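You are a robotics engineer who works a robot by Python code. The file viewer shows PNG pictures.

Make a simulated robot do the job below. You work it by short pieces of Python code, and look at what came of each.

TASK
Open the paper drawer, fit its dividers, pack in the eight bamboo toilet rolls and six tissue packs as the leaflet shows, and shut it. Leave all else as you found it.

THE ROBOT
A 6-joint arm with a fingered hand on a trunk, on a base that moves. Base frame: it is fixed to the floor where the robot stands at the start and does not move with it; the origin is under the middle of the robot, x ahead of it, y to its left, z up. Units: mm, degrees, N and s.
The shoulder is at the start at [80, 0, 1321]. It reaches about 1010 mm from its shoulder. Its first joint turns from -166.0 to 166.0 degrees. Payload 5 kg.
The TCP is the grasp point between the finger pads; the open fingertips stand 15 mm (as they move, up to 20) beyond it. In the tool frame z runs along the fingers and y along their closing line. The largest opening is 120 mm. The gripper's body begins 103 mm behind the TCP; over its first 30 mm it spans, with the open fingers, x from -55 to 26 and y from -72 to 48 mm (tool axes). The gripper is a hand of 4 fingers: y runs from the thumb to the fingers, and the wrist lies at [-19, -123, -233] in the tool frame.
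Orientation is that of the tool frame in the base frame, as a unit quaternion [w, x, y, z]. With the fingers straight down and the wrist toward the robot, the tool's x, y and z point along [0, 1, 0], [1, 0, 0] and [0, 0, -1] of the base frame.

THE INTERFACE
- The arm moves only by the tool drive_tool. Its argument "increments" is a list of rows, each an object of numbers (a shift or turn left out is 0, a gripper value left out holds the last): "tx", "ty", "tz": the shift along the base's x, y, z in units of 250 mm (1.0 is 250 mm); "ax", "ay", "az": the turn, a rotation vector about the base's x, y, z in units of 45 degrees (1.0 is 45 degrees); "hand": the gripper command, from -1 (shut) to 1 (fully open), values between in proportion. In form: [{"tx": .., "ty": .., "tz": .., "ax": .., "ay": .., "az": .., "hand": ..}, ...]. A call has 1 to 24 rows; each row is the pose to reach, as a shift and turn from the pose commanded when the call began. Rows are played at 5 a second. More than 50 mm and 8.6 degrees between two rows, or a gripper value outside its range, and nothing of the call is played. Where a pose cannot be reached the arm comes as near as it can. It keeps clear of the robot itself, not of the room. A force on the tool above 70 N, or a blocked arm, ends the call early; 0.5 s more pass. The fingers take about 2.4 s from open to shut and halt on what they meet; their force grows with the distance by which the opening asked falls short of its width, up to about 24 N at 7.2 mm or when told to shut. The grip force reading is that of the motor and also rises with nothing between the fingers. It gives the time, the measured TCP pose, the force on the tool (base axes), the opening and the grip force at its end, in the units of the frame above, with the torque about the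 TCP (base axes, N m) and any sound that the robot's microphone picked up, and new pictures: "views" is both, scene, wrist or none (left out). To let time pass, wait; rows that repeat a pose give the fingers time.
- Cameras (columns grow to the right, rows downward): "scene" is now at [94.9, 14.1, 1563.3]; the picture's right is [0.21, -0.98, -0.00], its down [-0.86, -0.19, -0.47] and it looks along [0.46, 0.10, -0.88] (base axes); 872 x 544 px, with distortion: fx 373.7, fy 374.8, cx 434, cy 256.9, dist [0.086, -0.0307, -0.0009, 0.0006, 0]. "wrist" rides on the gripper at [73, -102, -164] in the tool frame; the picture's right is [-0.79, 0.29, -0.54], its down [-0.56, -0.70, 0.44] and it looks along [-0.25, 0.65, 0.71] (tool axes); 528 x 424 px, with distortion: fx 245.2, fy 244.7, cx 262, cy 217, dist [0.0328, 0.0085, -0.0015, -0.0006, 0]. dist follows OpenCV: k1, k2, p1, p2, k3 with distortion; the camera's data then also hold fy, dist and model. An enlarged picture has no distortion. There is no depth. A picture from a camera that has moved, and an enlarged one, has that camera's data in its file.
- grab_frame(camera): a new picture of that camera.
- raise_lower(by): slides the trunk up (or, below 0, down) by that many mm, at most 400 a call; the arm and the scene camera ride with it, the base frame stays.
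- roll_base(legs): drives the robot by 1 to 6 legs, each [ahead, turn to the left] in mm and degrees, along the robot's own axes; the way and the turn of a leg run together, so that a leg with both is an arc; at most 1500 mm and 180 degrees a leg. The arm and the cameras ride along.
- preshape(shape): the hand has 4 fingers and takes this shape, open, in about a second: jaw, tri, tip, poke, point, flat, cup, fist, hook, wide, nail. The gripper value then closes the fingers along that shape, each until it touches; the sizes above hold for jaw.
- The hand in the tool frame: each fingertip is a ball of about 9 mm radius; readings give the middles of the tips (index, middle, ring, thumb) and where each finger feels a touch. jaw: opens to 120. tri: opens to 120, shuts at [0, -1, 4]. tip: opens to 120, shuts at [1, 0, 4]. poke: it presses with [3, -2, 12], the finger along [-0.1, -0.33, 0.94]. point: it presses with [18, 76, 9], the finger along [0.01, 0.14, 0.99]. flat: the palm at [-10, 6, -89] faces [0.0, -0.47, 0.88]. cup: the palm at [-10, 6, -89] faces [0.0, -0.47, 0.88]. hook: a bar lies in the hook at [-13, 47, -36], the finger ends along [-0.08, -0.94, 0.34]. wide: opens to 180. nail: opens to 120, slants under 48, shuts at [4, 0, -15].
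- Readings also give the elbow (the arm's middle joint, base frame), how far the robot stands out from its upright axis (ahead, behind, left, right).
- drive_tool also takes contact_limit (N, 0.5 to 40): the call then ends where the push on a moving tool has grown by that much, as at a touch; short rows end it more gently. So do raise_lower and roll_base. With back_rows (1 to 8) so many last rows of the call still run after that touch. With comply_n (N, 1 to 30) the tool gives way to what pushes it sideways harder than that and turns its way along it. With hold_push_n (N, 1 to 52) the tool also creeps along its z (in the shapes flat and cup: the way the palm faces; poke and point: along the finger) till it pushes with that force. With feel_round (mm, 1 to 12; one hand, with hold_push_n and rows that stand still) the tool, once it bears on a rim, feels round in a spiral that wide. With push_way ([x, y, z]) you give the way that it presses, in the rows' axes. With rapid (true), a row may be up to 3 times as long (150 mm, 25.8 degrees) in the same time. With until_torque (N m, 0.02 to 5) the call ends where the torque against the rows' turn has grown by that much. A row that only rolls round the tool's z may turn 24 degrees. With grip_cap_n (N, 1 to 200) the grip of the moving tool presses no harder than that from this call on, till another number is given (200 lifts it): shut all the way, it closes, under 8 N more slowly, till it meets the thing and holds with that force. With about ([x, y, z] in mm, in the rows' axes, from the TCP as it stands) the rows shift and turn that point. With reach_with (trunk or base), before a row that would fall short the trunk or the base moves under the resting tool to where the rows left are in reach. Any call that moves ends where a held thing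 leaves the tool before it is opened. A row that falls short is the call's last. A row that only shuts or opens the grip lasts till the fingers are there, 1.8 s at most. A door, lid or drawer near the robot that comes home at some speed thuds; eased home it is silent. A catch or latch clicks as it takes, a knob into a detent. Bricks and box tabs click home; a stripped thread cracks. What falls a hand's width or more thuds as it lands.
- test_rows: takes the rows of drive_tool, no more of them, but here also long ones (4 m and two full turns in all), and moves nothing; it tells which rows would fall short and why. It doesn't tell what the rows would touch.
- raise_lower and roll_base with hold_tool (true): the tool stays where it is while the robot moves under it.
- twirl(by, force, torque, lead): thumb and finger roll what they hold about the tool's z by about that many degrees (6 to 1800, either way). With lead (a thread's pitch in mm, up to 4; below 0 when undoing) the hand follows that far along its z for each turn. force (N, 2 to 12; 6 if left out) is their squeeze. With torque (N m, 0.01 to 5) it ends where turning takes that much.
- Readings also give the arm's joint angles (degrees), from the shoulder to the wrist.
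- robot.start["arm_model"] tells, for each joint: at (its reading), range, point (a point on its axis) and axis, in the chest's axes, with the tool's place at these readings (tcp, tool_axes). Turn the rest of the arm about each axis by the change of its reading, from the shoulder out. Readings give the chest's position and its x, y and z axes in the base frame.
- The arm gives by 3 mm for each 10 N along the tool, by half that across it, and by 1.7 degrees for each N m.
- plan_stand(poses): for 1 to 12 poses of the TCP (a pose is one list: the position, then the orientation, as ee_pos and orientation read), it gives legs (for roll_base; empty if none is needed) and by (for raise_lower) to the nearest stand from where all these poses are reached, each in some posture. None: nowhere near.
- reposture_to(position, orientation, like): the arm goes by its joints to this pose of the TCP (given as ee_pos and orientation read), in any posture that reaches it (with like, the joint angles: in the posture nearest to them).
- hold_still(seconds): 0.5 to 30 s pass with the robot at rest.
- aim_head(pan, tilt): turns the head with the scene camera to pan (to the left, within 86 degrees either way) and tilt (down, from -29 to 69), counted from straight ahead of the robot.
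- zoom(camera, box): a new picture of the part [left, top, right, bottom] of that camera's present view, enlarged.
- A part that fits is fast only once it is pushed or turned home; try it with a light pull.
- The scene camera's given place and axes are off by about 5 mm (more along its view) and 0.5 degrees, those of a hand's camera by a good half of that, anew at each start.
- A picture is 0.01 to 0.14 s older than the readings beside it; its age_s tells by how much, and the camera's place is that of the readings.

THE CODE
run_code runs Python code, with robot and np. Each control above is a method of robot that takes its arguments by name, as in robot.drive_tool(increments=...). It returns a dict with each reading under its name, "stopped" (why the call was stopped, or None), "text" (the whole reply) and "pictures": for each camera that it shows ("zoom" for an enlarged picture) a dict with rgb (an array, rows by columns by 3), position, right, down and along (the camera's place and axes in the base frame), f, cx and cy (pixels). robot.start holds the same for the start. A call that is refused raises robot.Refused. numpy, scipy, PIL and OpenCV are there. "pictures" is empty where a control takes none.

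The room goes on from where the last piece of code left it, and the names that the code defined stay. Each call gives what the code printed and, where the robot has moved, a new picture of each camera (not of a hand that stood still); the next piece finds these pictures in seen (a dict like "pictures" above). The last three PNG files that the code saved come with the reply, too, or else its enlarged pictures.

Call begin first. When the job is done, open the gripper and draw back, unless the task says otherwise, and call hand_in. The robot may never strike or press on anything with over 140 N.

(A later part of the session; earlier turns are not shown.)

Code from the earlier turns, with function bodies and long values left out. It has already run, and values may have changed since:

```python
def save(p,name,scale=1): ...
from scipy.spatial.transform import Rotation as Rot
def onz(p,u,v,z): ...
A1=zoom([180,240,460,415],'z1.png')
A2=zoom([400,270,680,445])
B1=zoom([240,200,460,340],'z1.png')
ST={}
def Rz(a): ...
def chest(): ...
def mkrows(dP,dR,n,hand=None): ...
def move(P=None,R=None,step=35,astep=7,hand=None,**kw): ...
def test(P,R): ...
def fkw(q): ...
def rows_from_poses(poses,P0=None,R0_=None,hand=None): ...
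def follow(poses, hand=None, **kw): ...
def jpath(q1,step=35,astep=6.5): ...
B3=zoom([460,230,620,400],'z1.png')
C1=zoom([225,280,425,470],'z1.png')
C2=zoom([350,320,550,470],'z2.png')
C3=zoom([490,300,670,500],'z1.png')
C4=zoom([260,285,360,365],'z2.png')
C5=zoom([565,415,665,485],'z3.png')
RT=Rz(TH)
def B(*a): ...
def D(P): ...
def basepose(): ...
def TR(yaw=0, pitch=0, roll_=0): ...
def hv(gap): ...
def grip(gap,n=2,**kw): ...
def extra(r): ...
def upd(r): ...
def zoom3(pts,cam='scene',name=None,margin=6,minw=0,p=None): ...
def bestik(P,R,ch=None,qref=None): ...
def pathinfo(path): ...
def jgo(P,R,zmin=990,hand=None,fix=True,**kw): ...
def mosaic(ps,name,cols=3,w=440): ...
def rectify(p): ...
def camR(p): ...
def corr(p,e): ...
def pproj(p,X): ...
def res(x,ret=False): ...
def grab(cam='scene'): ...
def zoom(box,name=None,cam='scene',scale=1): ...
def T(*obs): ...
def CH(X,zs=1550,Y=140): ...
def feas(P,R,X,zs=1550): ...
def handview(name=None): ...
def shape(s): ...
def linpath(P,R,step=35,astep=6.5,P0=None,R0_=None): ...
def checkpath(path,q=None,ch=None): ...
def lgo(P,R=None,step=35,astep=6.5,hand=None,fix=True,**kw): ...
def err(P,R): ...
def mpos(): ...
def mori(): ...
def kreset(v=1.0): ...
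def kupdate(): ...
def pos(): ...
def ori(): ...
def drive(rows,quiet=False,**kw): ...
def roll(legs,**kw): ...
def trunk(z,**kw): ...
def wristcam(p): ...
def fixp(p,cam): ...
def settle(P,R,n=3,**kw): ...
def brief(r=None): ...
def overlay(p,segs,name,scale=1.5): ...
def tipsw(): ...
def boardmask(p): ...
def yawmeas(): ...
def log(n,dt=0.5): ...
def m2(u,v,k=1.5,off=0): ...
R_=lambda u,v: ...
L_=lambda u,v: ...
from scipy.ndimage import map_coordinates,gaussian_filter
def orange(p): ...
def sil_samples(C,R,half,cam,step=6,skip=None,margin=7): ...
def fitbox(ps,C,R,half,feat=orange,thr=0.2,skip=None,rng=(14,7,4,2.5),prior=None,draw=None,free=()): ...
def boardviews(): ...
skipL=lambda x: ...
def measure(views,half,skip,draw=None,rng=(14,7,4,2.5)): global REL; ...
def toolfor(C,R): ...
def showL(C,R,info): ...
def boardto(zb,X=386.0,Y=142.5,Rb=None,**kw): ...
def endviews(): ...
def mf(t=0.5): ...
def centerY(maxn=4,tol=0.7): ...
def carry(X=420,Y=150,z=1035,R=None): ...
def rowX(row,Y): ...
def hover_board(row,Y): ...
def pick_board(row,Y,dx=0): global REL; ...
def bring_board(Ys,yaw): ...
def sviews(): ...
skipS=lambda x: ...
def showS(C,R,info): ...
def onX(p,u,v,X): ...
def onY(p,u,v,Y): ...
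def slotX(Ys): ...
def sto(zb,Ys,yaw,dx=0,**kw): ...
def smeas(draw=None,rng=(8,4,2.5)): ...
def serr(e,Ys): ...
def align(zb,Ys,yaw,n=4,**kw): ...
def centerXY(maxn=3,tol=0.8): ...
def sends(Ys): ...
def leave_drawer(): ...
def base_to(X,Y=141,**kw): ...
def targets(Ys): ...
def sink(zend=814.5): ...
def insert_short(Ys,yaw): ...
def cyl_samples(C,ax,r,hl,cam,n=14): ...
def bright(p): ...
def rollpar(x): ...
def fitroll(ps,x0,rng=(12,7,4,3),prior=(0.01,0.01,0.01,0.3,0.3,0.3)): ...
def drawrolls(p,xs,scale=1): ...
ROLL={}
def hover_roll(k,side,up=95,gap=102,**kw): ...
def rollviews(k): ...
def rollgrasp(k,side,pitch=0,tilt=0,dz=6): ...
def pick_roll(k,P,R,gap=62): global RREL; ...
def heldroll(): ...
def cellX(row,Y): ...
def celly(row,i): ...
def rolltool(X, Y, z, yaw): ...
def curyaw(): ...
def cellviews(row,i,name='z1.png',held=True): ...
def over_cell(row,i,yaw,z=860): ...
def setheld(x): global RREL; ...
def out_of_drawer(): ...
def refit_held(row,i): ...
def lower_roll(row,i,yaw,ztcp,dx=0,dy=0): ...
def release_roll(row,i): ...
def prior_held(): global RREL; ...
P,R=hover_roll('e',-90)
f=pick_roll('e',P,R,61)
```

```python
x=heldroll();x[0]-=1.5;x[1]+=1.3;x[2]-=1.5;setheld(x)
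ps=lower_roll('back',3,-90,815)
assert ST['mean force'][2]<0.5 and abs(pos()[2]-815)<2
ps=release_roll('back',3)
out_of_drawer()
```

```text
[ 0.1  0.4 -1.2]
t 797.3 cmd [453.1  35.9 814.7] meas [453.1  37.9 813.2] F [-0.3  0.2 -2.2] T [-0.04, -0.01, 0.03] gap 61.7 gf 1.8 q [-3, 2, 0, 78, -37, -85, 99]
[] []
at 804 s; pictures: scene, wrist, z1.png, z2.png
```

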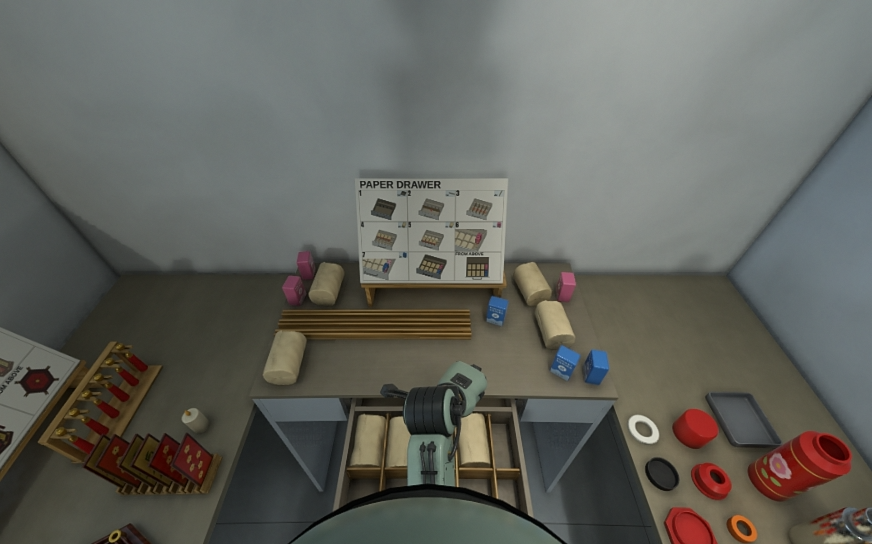

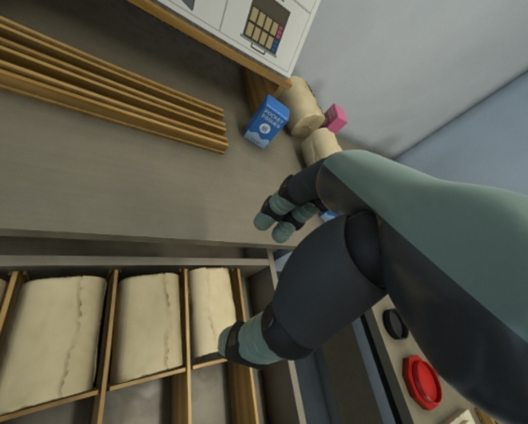

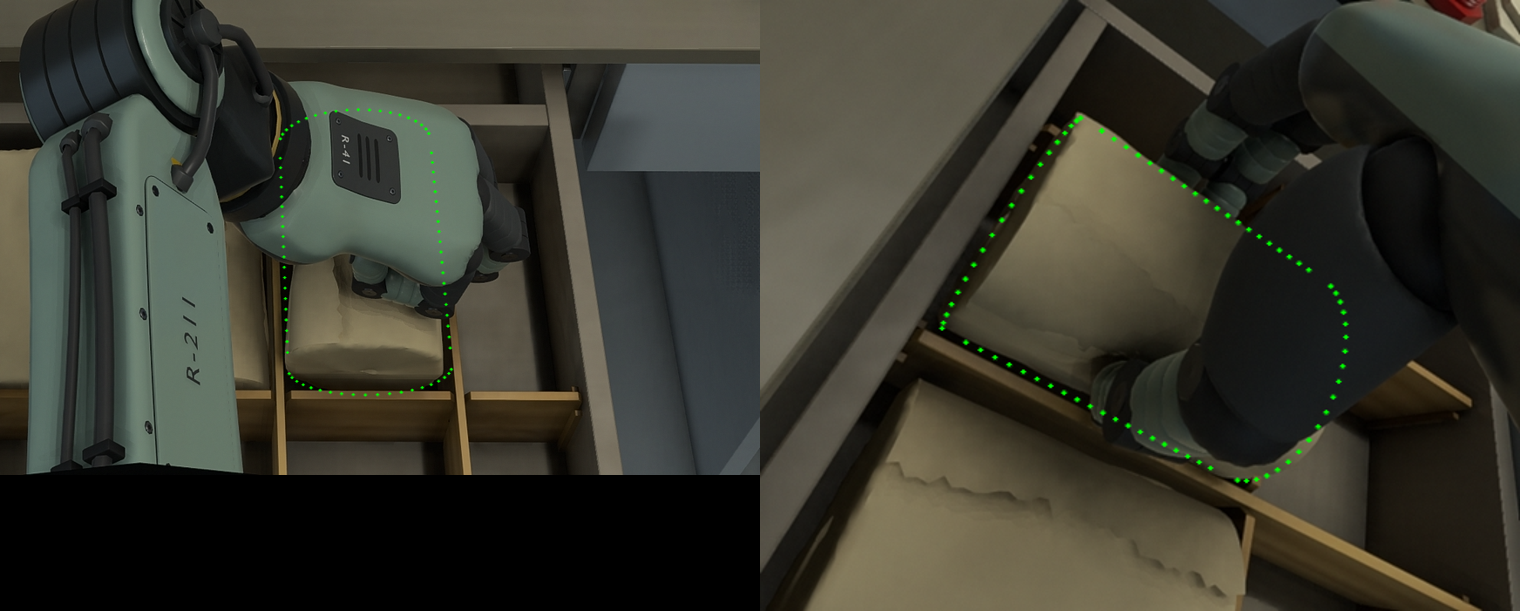

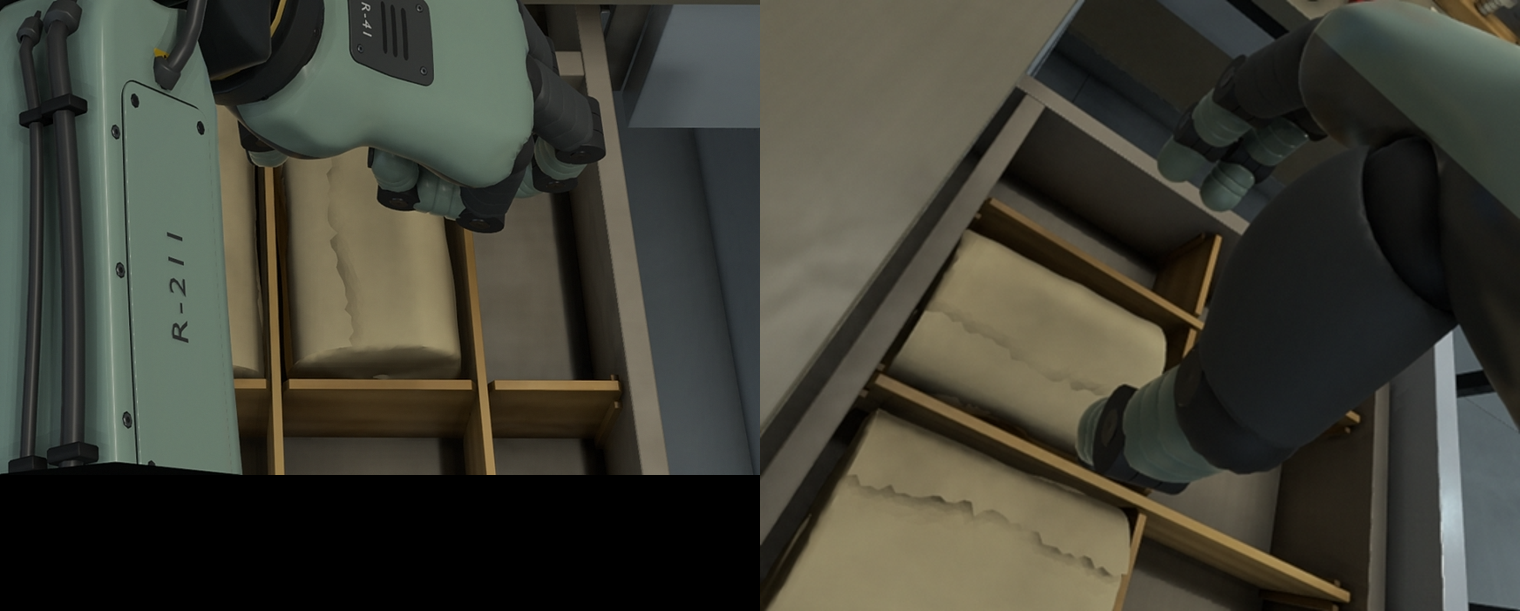

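```python
lgo(B(470,250,1005),TR(30),fix=False)
base_to(60)
P,R=hover_roll('a',90)
f=pick_roll('a',P,R,61)
assert f[2]<-0.7
prior_held()
save(drawrolls(grab('wrist'),[heldroll()]),'z2.png',1.2)
move(pos()+[0,0,60],ori(),step=15)
lgo(B(590,320,990),TR(70),step=25,fix=False)
base_to(-130)
def over_front(i,yaw,z=885):
    Y=celly('front',i);X=cellX('front',Y);P,Rt=rolltool(X,Y,z,yaw)
    lgo(np.r_[P[:2]+B(20,0,0)[:2],930],Rt,step=25,astep=5,fix=False)
    P,Rt=rolltool(X,Y,860,yaw)
    lgo(P+[0,0,30],Rt,step=15,fix=False);settle(P+[0,0,30],Rt,3);lgo(P,Rt,step=10,fix=False);brief()
over_front(0,90)
ps=cellviews('front',0)
```

```text
desk frame (array([ 57.4, 141.3]), 0.09999999999999964)
t 815.0 cmd [ 623.9  538.8 1004. ] meas [ 624.4  539.  1004. ] F [-0.7 -1.1 -0.2] T [-0.02, -0.04, 0.0] gap 102.9 gf 0.2 q [-29, 30, 0, 70, 33, -83, -62]
t 822.1 cmd [623.8 539.1 909.2] meas [623.2 540.2 909.4] F [ 0.2  1.2 -0.1] T [0.02, 0.0, -0.04] gap 60.6 gf 1.5 q [-29, 32, 0, 52, 35, -69, -72]
[[12.2, 38.3, 3.4], [-11.3, 37.0, 5.6], [-32.6, -8.3, -71.6], [-0.4, -42.8, 4.2]] None
before [-0.   0.2 -0.2] lifted [-0.1 -0.  -1.5] 61.4 1.2
desk frame (array([-130.5,  140. ]), -0.40000000000000036)
t 840.2 cmd [319.4 313.6 870.2] meas [320.4 313.3 870.5] F [-0.6 -0.6 -1.8] T [0.01, 0.0, 0.01] gap 61.4 gf 1.8 q [-8, 1, 0, 89, 37, -84, -82]
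at 840 s; pictures: scene, wrist, z2.png, z1.png
```

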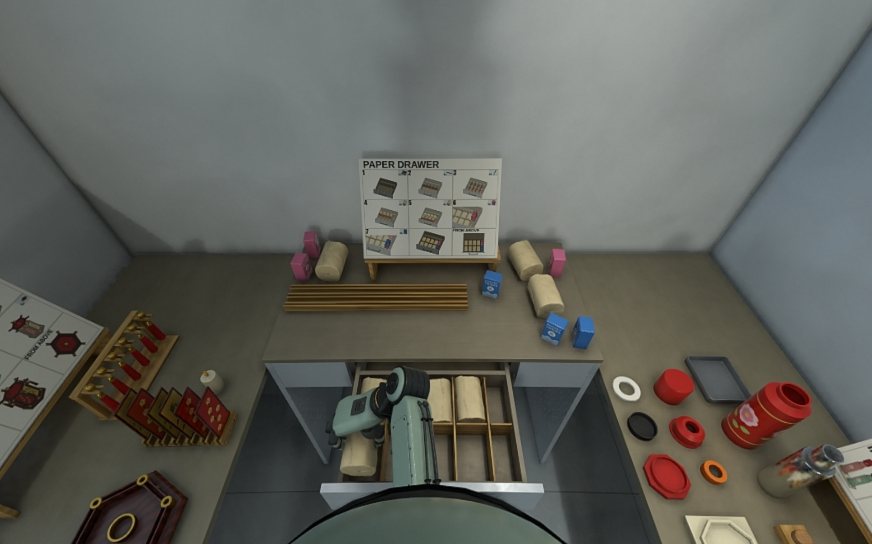

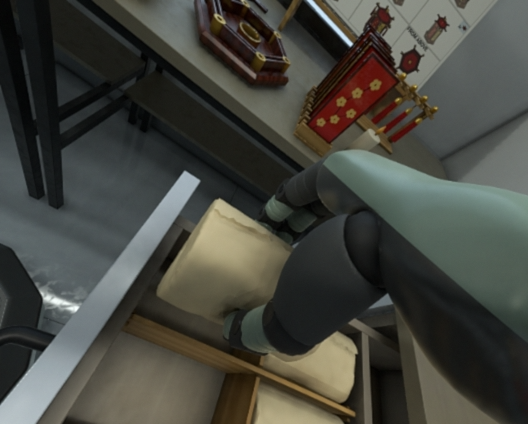

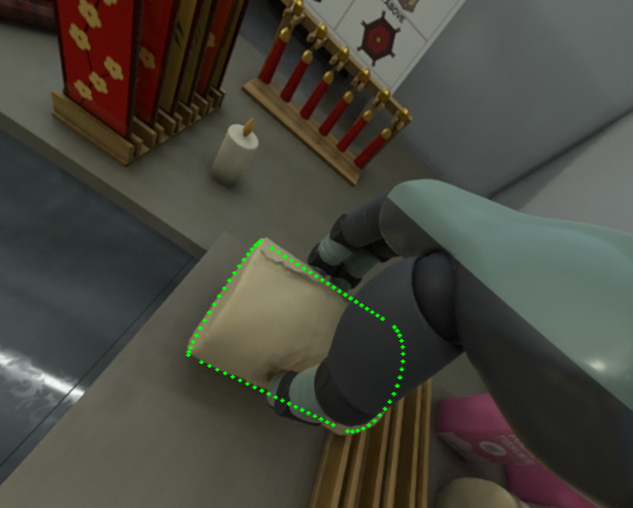

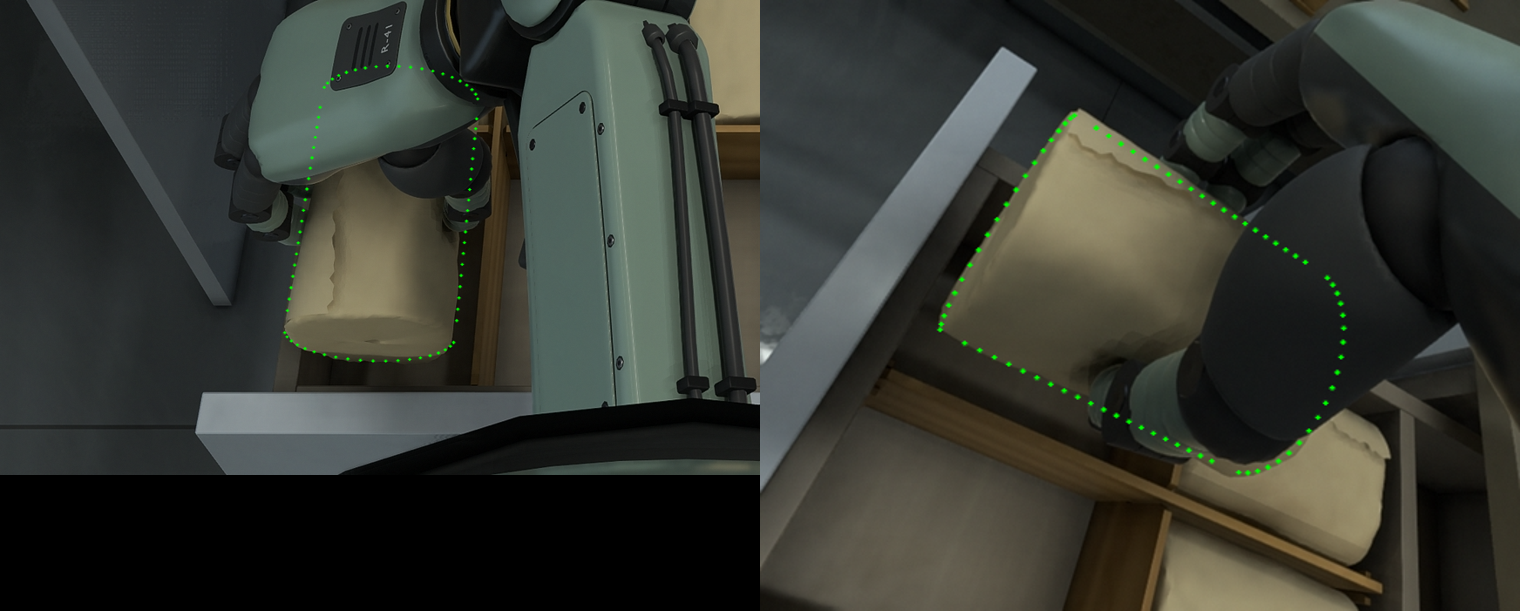

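```python
ps=lower_roll('front',0,90,823,dy=-0.7)
assert ST['mean force'][2]<0.5 and abs(pos()[2]-823)<2
ps=release_roll('front',0)
def out_of_front():
    P=D(pos());y=curyaw()
    lgo(B(P[0],P[1],max(P[2],915)),None,fix=False)
    lgo(B(400,(P[1]+150)/2,1000),TR(y*0.3),fix=False)
out_of_front()
lgo(B(400,60,1005),TR(-30),fix=False)
base_to(120)
P,R=hover_roll('f',-90,gap=98)
```

```text
[-0.1  0.2 -1.3]
t 844.6 cmd [319.2 313.1 823.1] meas [319.9 313.3 823.5] F [-0.7 -0.3 -0.5] T [0.02, 0.0, 0.0] gap 60.3 gf 0.6 q [-8, 2, 0, 80, 37, -77, -87]
[] []
desk frame (array([132.6, 135.8]), -0.3000000000000007)
t 864.4 cmd [ 727.8 -207.1 1004. ] meas [ 727.4 -207.2 1003.8] F [-0.1 -0.5  0.7] T [-0.02, 0.01, 0.0] gap 98.9 gf 0.0 q [24, 24, 0, 81, -32, -86, 59]
at 864 s; pictures: scene, wrist, z2.png, z1.png
```

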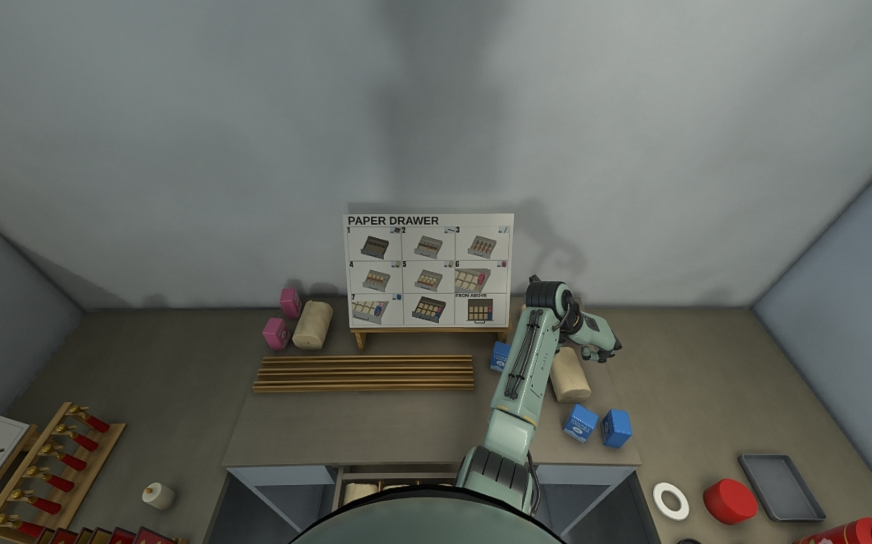

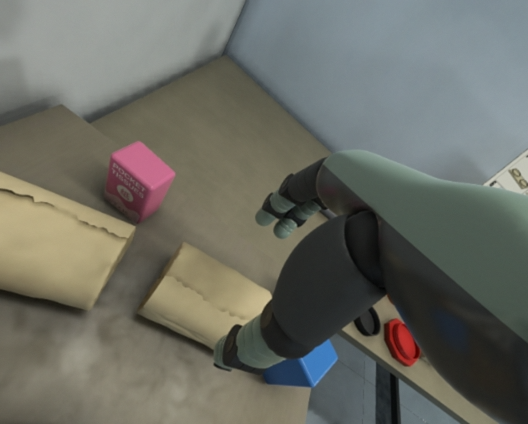

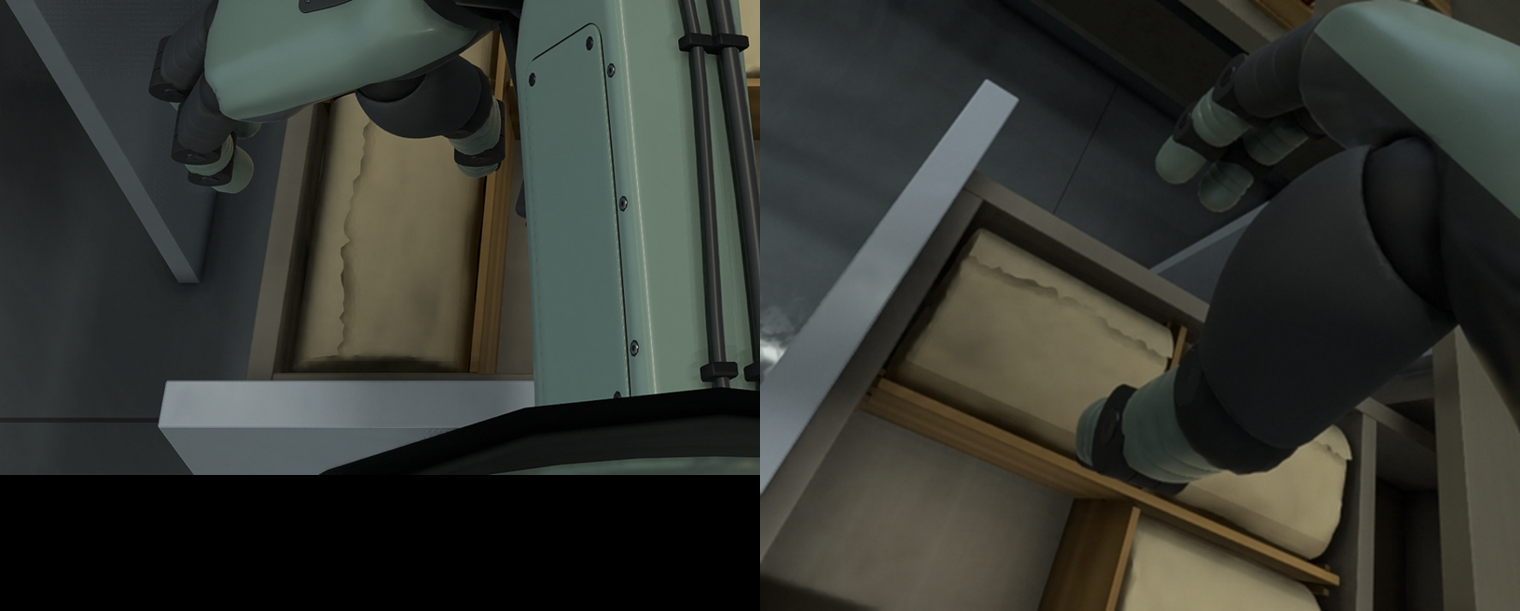

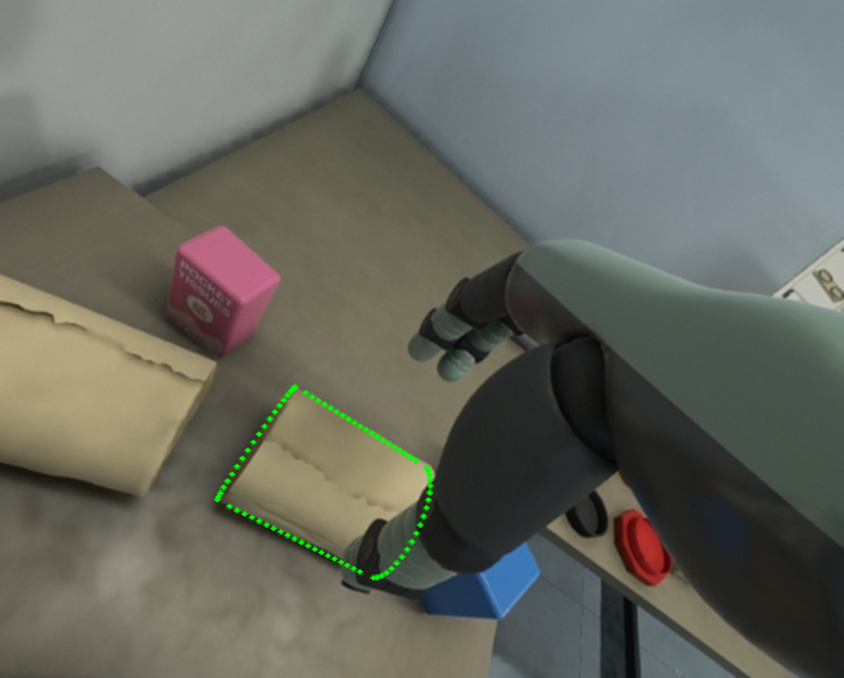

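```python
f=pick_roll('f',P,R,61)
assert f[2]<-0.7
prior_held()
save(drawrolls(grab('wrist'),[heldroll()]),'z2.png',1.2)
move(pos()+[0,0,85],ori(),step=15)
lgo(B(660,0,1010),TR(-70),step=25,fix=False)
base_to(-130)
over_front(3,-90)
ps=cellviews('front',3)
```

```text
t 871.4 cmd [ 727.7 -206.9  909.1] meas [ 726.7 -205.3  909.1] F [ 0.3 -1.1 -0.4] T [-0.01, 0.01, 0.0] gap 61.2 gf 1.0 q [24, 24, 0, 64, -34, -72, 68]
[[10.9, 39.6, 4.4], [-10.6, 38.0, 4.9], [-32.6, -8.0, -69.6], [-0.2, -43.7, 3.7]] None
before [-0.2 -0.2 -0.1] lifted [-0.1 -0.1 -1.3] 61.4 0.6
desk frame (array([-133.7,  140.5]), -0.5)
t 887.9 cmd [317.4  37.6 870.1] meas [316.5  37.8 870. ] F [ 0.9  0.  -1.8] T [-0.01, -0.01, -0.01] gap 61.5 gf 0.9 q [-4, -3, 0, 94, -37, -94, 94]
at 888 s; pictures: scene, wrist, z2.png, z1.png
```

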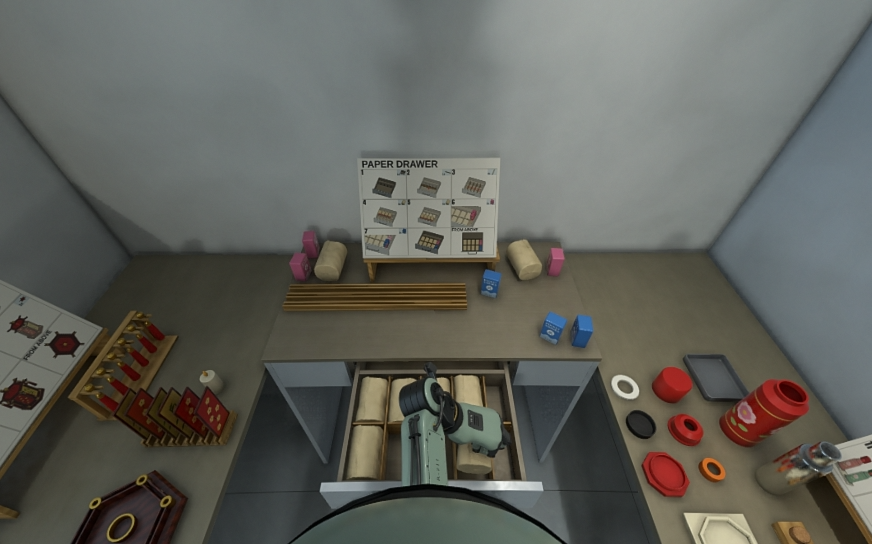

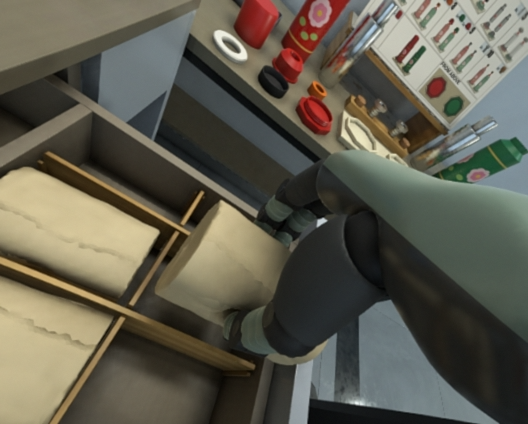

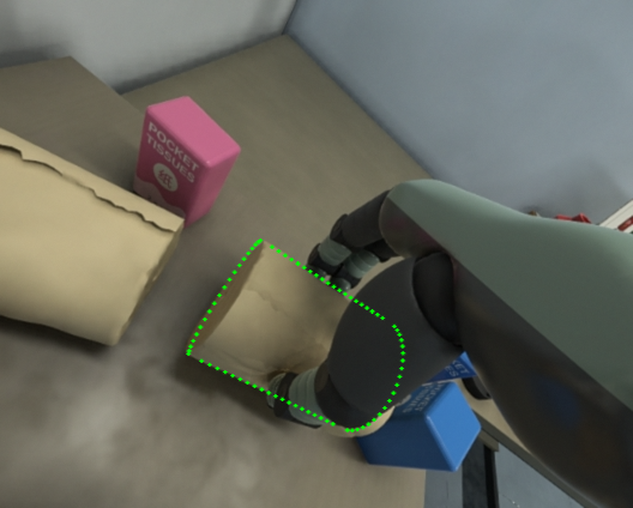

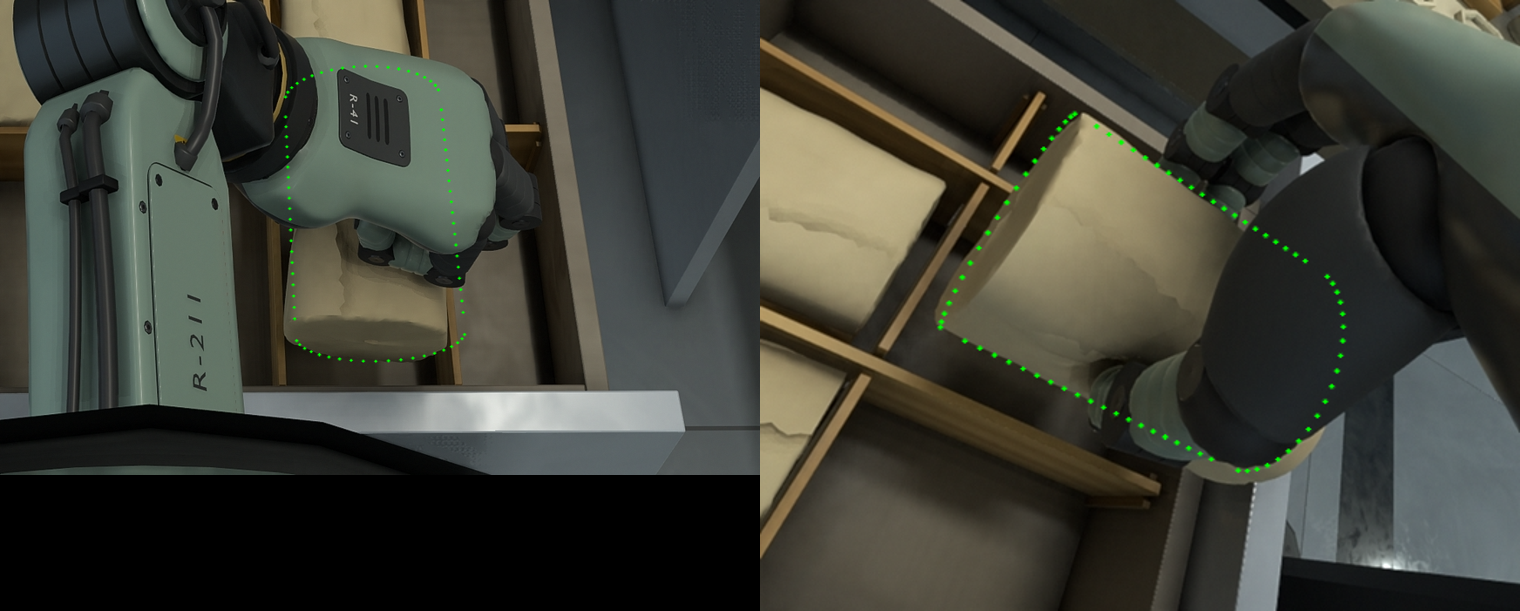

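```python
x=heldroll();x[0]-=1.5;x[1]+=3.0;x[2]-=3.2;setheld(x)
ps=lower_roll('front',3,-90,815)
```

```text
[-0.6 -0.1 -0.9]
t 892.7 cmd [319.6  34.5 815.1] meas [320.3  34.1 816. ] F [-0.1 -0.  -1.5] T [-0.02, -0.03, 0.0] gap 61.5 gf 0.3 q [-3, -3, 0, 84, -37, -84, 97]
at 893 s; pictures: scene, wrist, z1.png
```

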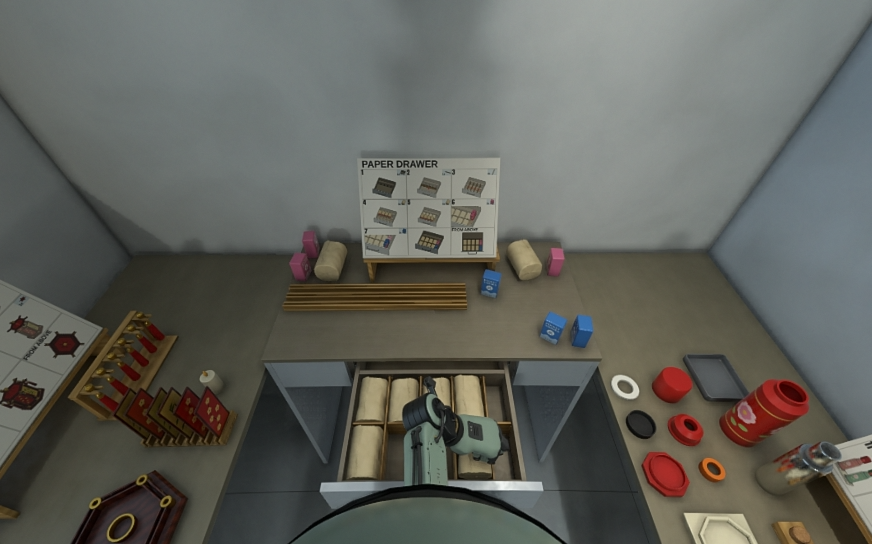

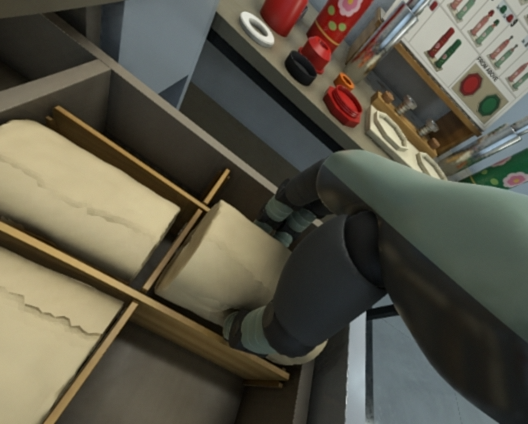

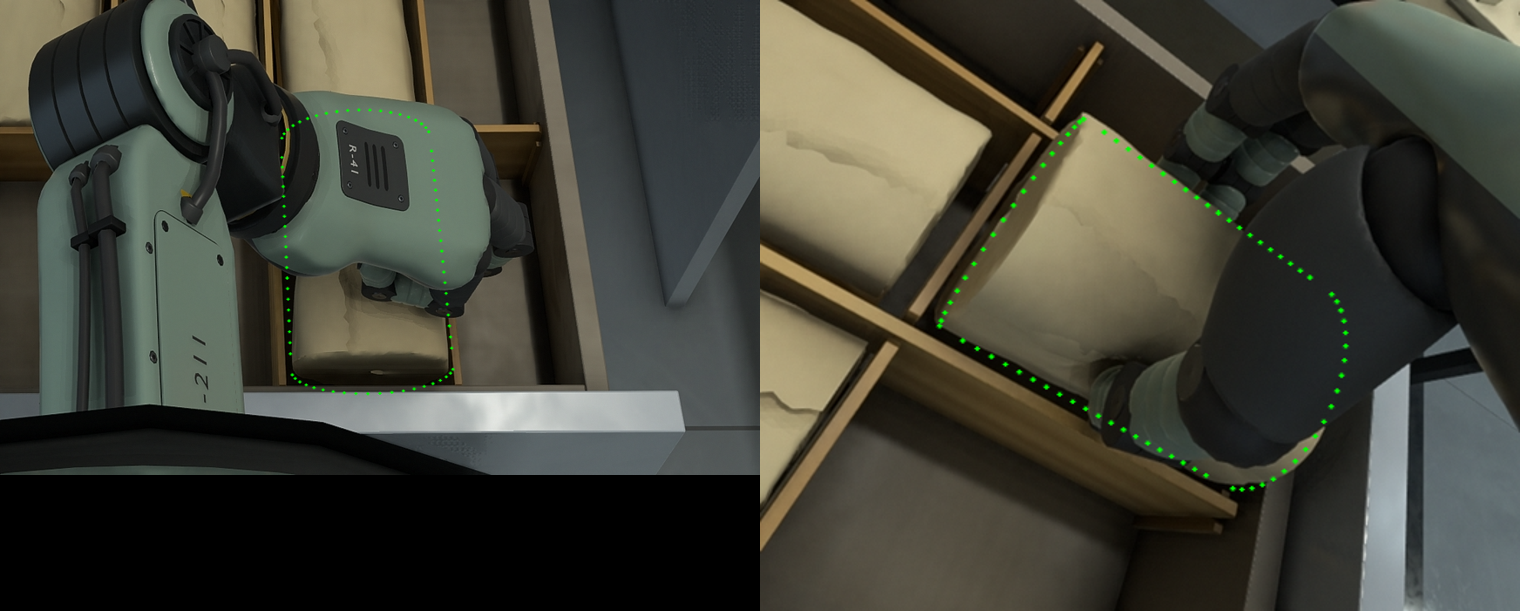

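```python
ps=release_roll('front',3)
out_of_front()
lgo(B(400,150,1030),TR(0),fix=False)
shape('wide')
for g in (140,115,95):
    drive([dict(hand=g/90-1)]*2);print(g,ST['finger_gap'],ST['fingertips'])
def pinkf(p):
    a=gaussian_filter(np.asarray(p['rgb']).astype(float),(0.7,0.7,0));return (a[...,0]-a[...,1])/(a.sum(2)+20)
def bluef(p):
    a=gaussian_filter(np.asarray(p['rgb']).astype(float),(0.7,0.7,0));return (a[...,2]-a[...,0])/(a.sum(2)+20)
HP=np.array([25.5,19,40.5])
PK={}
pinit={'p1':(C4,253,312,-12,[A1,B1,C1,C4]),'p2':(C4,352,98,3,[A1,B1,C1,C4]),'p3':(C3,486,98,-12,[A2,B3,C3]),
 'b1':(C5,329,193,56,[B3,C3,C5]),'b2':(C5,619,240,-15,[B3,C3,C5]),'b3':(C2,683,163,75,[A2,B3,C2,C3])}
for k,(p,u,v,yaw,ps) in pinit.items():
    c=onz(p,u,v,941);c[2]=900.5
    C,R_p,h,info=fitbox(ps,c,RT@Rz(yaw),HP,feat=pinkf if k[0]=='p' else bluef,thr=0.11 if k[0]=='p' else 0.06,rng=(8,5,3,2),free=(0,1,2))
    print(k,D(C),Rot.from_matrix(RT.T@R_p).as_euler('xyz',degrees=True),2*h,info);PK[k]=(C,R_p)
```

```text
[] []
140 141.1 [[8.0, 78.4, -2.2], [-14.1, 79.1, -2.8], [-35.2, 79.5, -5.5], [0.0, -80.5, -2.5]]
115 112.9 [[8.2, 65.7, 5.1], [-13.6, 67.7, 4.8], [-34.8, 66.9, 0.0], [0.2, -68.0, 3.1]]
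95 94.4 [[6.6, 56.3, 4.4], [-14.2, 56.6, 5.5], [-35.5, 57.3, 0.1], [0.5, -55.0, 3.9]]
p1 [852.8 575.6 904.8] [-0.6  0.5 -7.5] [49.5 35.2 81.8] [(69, 0.23), (69, 0.11), (70, 0.21), (69, 0.18)]
p2 [962.5 567.1 904.1] [-0.2  0.6  6.6] [50.2 35.4 81.3] [(63, 0.11), (68, 0.12), (67, 0.28), (70, 0.09)]
p3 [ 867.3 -276.7  902.5] [ 0.1  0.3 -6.9] [49.7 28.4 83.1] [(74, 0.12), (70, 0.15), (68, 0.12)]
b1 [ 602.9 -203.8  904.4] [ 1.2 -0.  55.3] [50.8 32.9 85.9] [(88, 0.22), (88, 0.17), (88, 0.18)]
b2 [ 592.9 -280.6  903. ] [  0.5   0.7 -11. ] [49.1 35.3 83. ] [(68, 0.17), (84, 0.16), (80, 0.15)]
b3 [772.5 -47.4 903.5] [ 1.  -0.2 69.4] [51.4 33.5 83.9] [(88, 0.14), (87, 0.22), (86, 0.15), (86, 0.12)]
at 906 s; pictures: scene, wrist, z2.png
```

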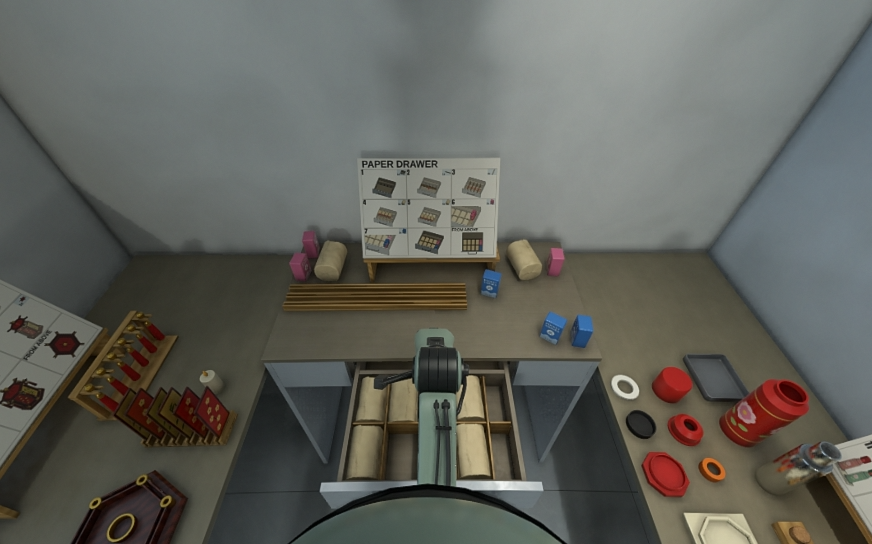

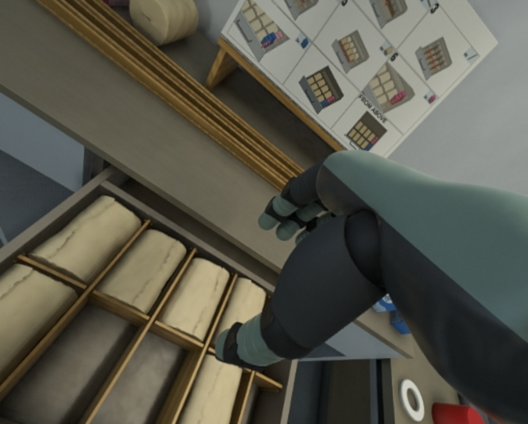

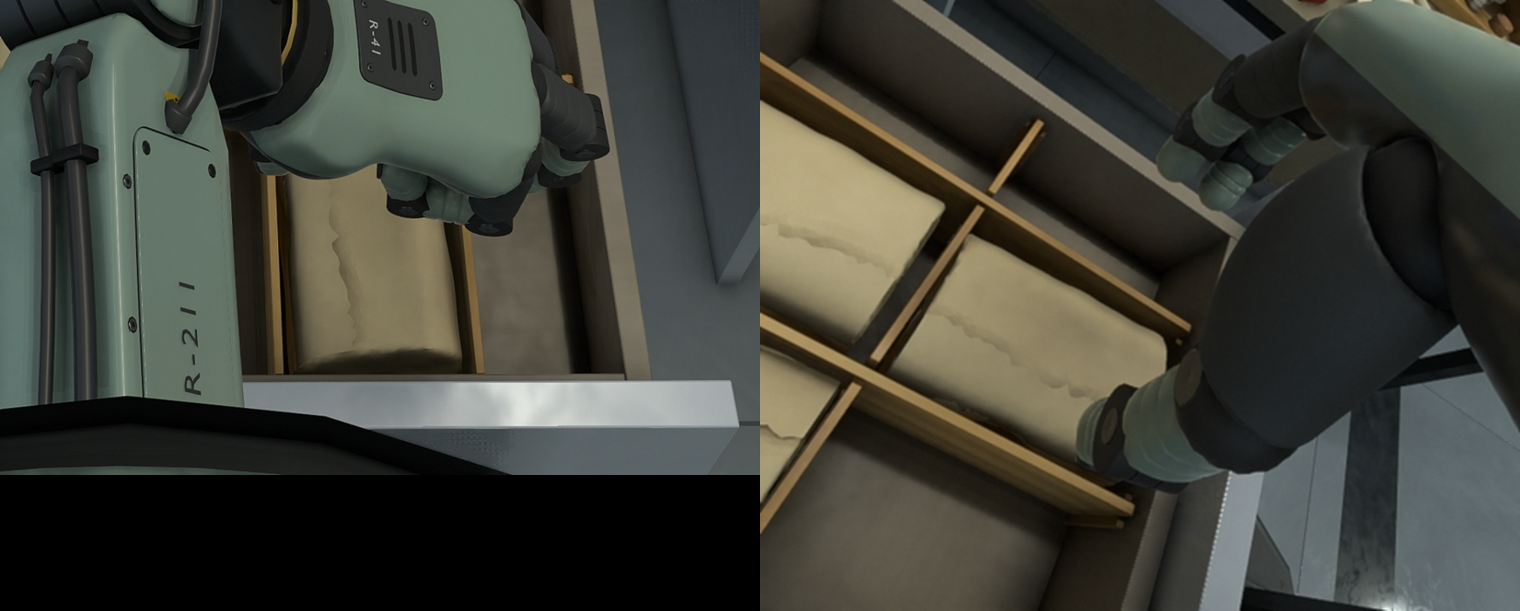

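```python
def endgrasp(k):
    x=ROLL[k];R=TR(x[2]);C=B(x[0],x[1],899+8)
    return C-R@np.array([-7,0,4.5]),R
for k in 'gh':
    P,R=endgrasp(k)
    for X,zs in ((190,1550),(190,1480),(220,1550)):
        print(k,X,zs,*feas(P,R,X,zs),*feas(P+[0,0,100],R,X,zs))
base_to(190);trunk(1490)
P,R=endgrasp('g')
lgo(B(720,-100,1010),TR(8),hand=137/90-1,fix=False)
lgo(P+[0,0,95],R,fix=False);settle(P+[0,0,95],R,2);brief()
H=grab('wrist');save(drawrolls(H,[ROLL['g']]),'z1.png',1.6)
```

```text
g 190 1550 [ 35.3  38.4   0.   39.2  32.7 -55.4 -61.2] 5.958633985864941e-13 [ 35.3  34.9   0.   62.5  27.8 -72.7 -50.1] 3.529572988874936e-13
g 190 1480 [ 35.3  35.1   0.   57.2  28.6 -68.1 -52.7] 1.8080138880850591e-13 [ 35.3  36.3   0.   72.   26.7 -82.2 -45.1] 3.6743748507722935e-13
g 220 1550 [ 37.   32.4   0.   50.1  31.6 -60.5 -59.8] 3.3425934480651645e-12 [ 37.   30.8   0.   69.8  28.  -76.2 -50.2] 5.485147925592934e-12
h 190 1550 [-34.6  35.3   0.   45.  -27.7 -53.   49.6] 7.938090480324859e-13 [-34.6  32.9   0.   66.2 -23.3 -70.   40.4] 1.8121380233133956e-12
h 190 1480 [-34.6  32.9   0.   61.2 -24.1 -65.4  42.6] 2.738841066263948e-13 [-34.6  34.4   0.   75.3 -22.2 -79.8  36.2] 3.565328316822548e-13
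h 220 1550 [-36.3  29.9   0.   54.5 -27.2 -57.4  49.1] 2.7272310102814223e-13 [-36.3  28.8   0.   73.1 -23.7 -73.3  40.8] 3.587818543524131e-13
desk frame (array([190.8, 139.5]), -0.40000000000000036)
t 915.6 cmd [ 881.1 -165.6 1006.5] meas [ 880.7 -166.3 1006.7] F [ 0.4 -0.3  0.1] T [0.01, -0.02, -0.02] gap 132.4 gf 0.0 q [35, 35, 0, 71, 27, -80, -46]
at 916 s; pictures: scene, wrist, z1.png
```

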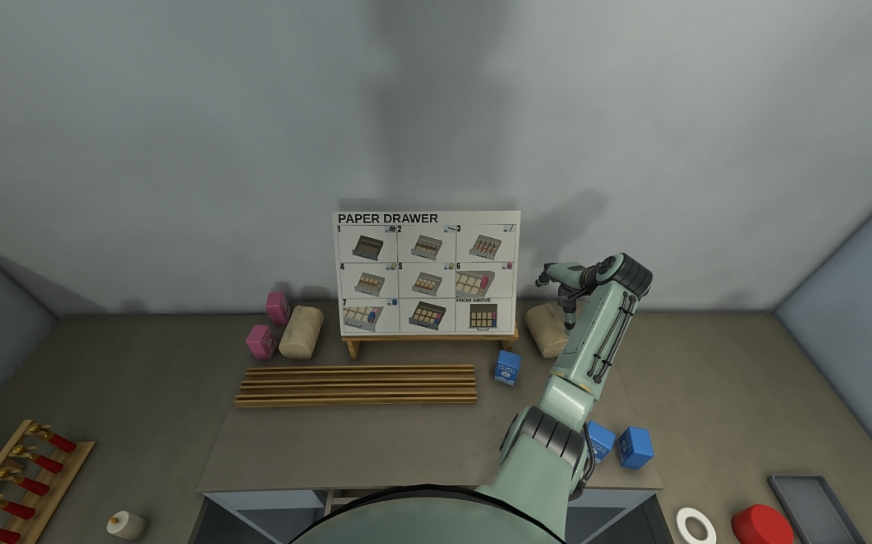

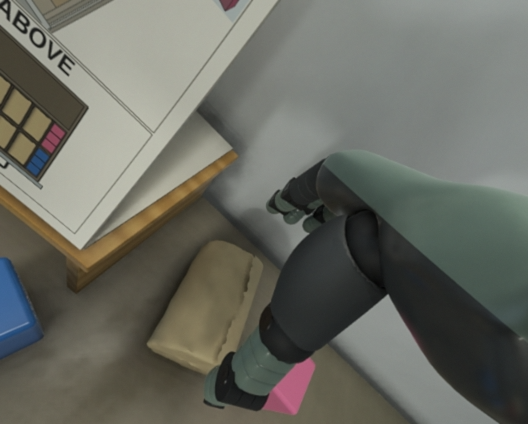

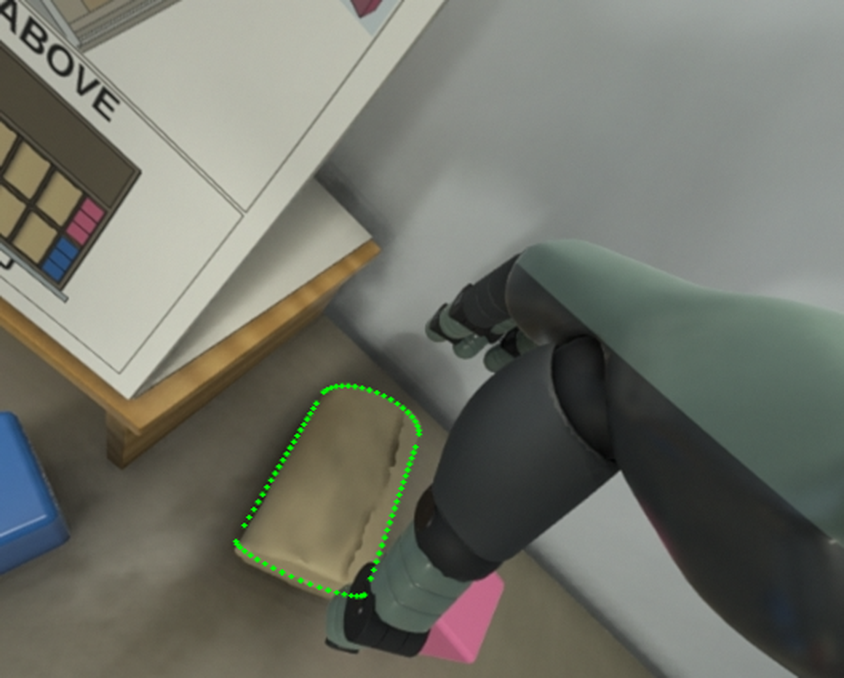

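```python
def wgrip(g,n=2,**kw): return drive([dict(hand=g/90-1)]*n,**kw)
def pick_ends(k,P,R,gap=97):
    wgrip(142,1)
    move(P+[0,0,55],R,step=12)
    r=move(P,R,step=4,contact_limit=2.5);brief()
    if r['stopped']: raise Exception('touch on descent')
    f0=mf(0.8)
    wgrip(gap,3,grip_cap_n=6);upd(robot.hold_still(seconds=1.5));brief();print(ST['fingertips'])
    move(pos()+[0,0,15],R,step=4);f=mf(1.5);print('before',f0,'lifted',f,ST['finger_gap'],ST['grip_force'])
    return f
P=P-2*R[:,1]
f=pick_ends('g',P,R)
save(grab('wrist'),'z1.png',1.6)
```

```text
t 920.7 cmd [ 879.2 -166.   911.5] meas [ 879.2 -166.9  911.5] F [ 0.7 -0.7 -0.2] T [0.0, -0.01, 0.02] gap 141.9 gf 0.0 q [35, 34, 0, 56, 29, -67, -53]
t 924.6 cmd [ 879.2 -166.   911.5] meas [ 879.3 -165.5  910.5] F [-0.1 -0.   0. ] T [0.01, -0.04, -0.05] gap 93.4 gf 1.0 q [35, 34, 0, 56, 29, -67, -53]
[[7.5, 51.7, 4.2], [-14.8, 52.3, 3.6], [-35.0, 47.4, 0.0], [0.5, -66.0, 2.2]]
before [0.3 0.2 0. ] lifted [-0.   0.3 -1.1] 93.3 0.8
at 928 s; pictures: scene, wrist, z1.png
```

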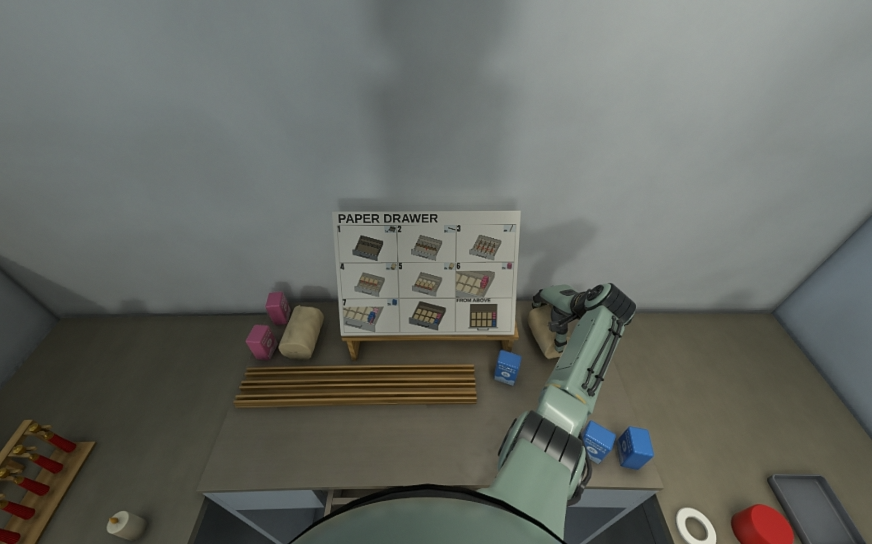

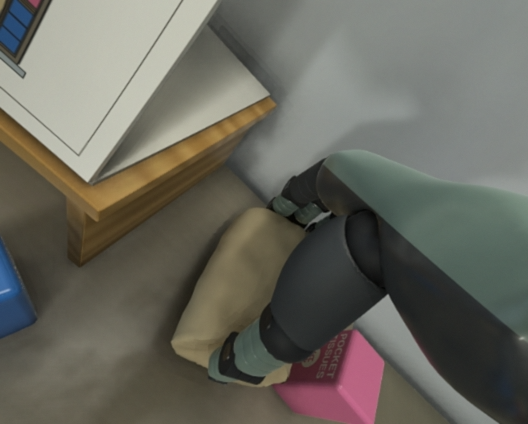

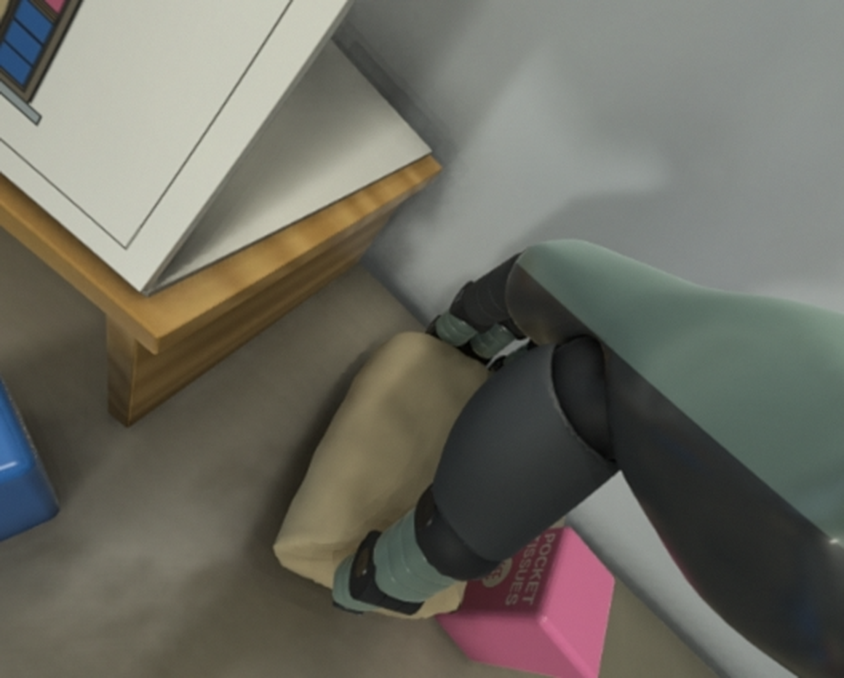

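```python
lgo(B(745,-168,1012),TR(8),step=15,fix=False)
lgo(B(720,60,1012),TR(0),step=20,fix=False)
def setdown(X,Y):
    lgo(B(X,Y,960),TR(0),step=15,fix=False);lgo(B(X,Y,925),TR(0),step=8,fix=False)
    for i in range(6):
        f=mf(0.6)
        if f[2]>-0.4: break
        move(pos()+[0,0,-4],ori(),step=2)
    brief();print(f)
    wgrip(140,2);upd(robot.hold_still(seconds=0.5))
    move(pos()+[0,0,90],ori(),step=12)
base_to(70)
setdown(622,100)
lgo(B(600,330,1020),TR(20),fix=False)
ROLL['g']=np.array([615,93,0,41,114,899.])
p=rollviews('g');H=grab('wrist')
x,n,e=fitroll([p],ROLL['g'],prior=(0.01,0.01,0.01,1,1,3));print(x,n,e);ROLL['g']=x
mosaic([p,drawrolls(p,[x])],'z1.png',2,800)
```

```text
desk frame (array([ 64.5, 140.2]), -0.40000000000000036)
t 947.4 cmd [621.1  99.5 909.4] meas [620.6  99.5 911. ] F [0.5 0.1 0.9] T [0.01, 0.02, -0.03] gap 93.5 gf 0.5 q [9, -3, 0, 110, 6, -70, -9]
[ 0.  -0.2  0.3]
[616.3  95.3   0.4  39.8 121.2 899. ] 46 0.2932986253684434
at 953 s; pictures: scene, wrist, z1.png
```

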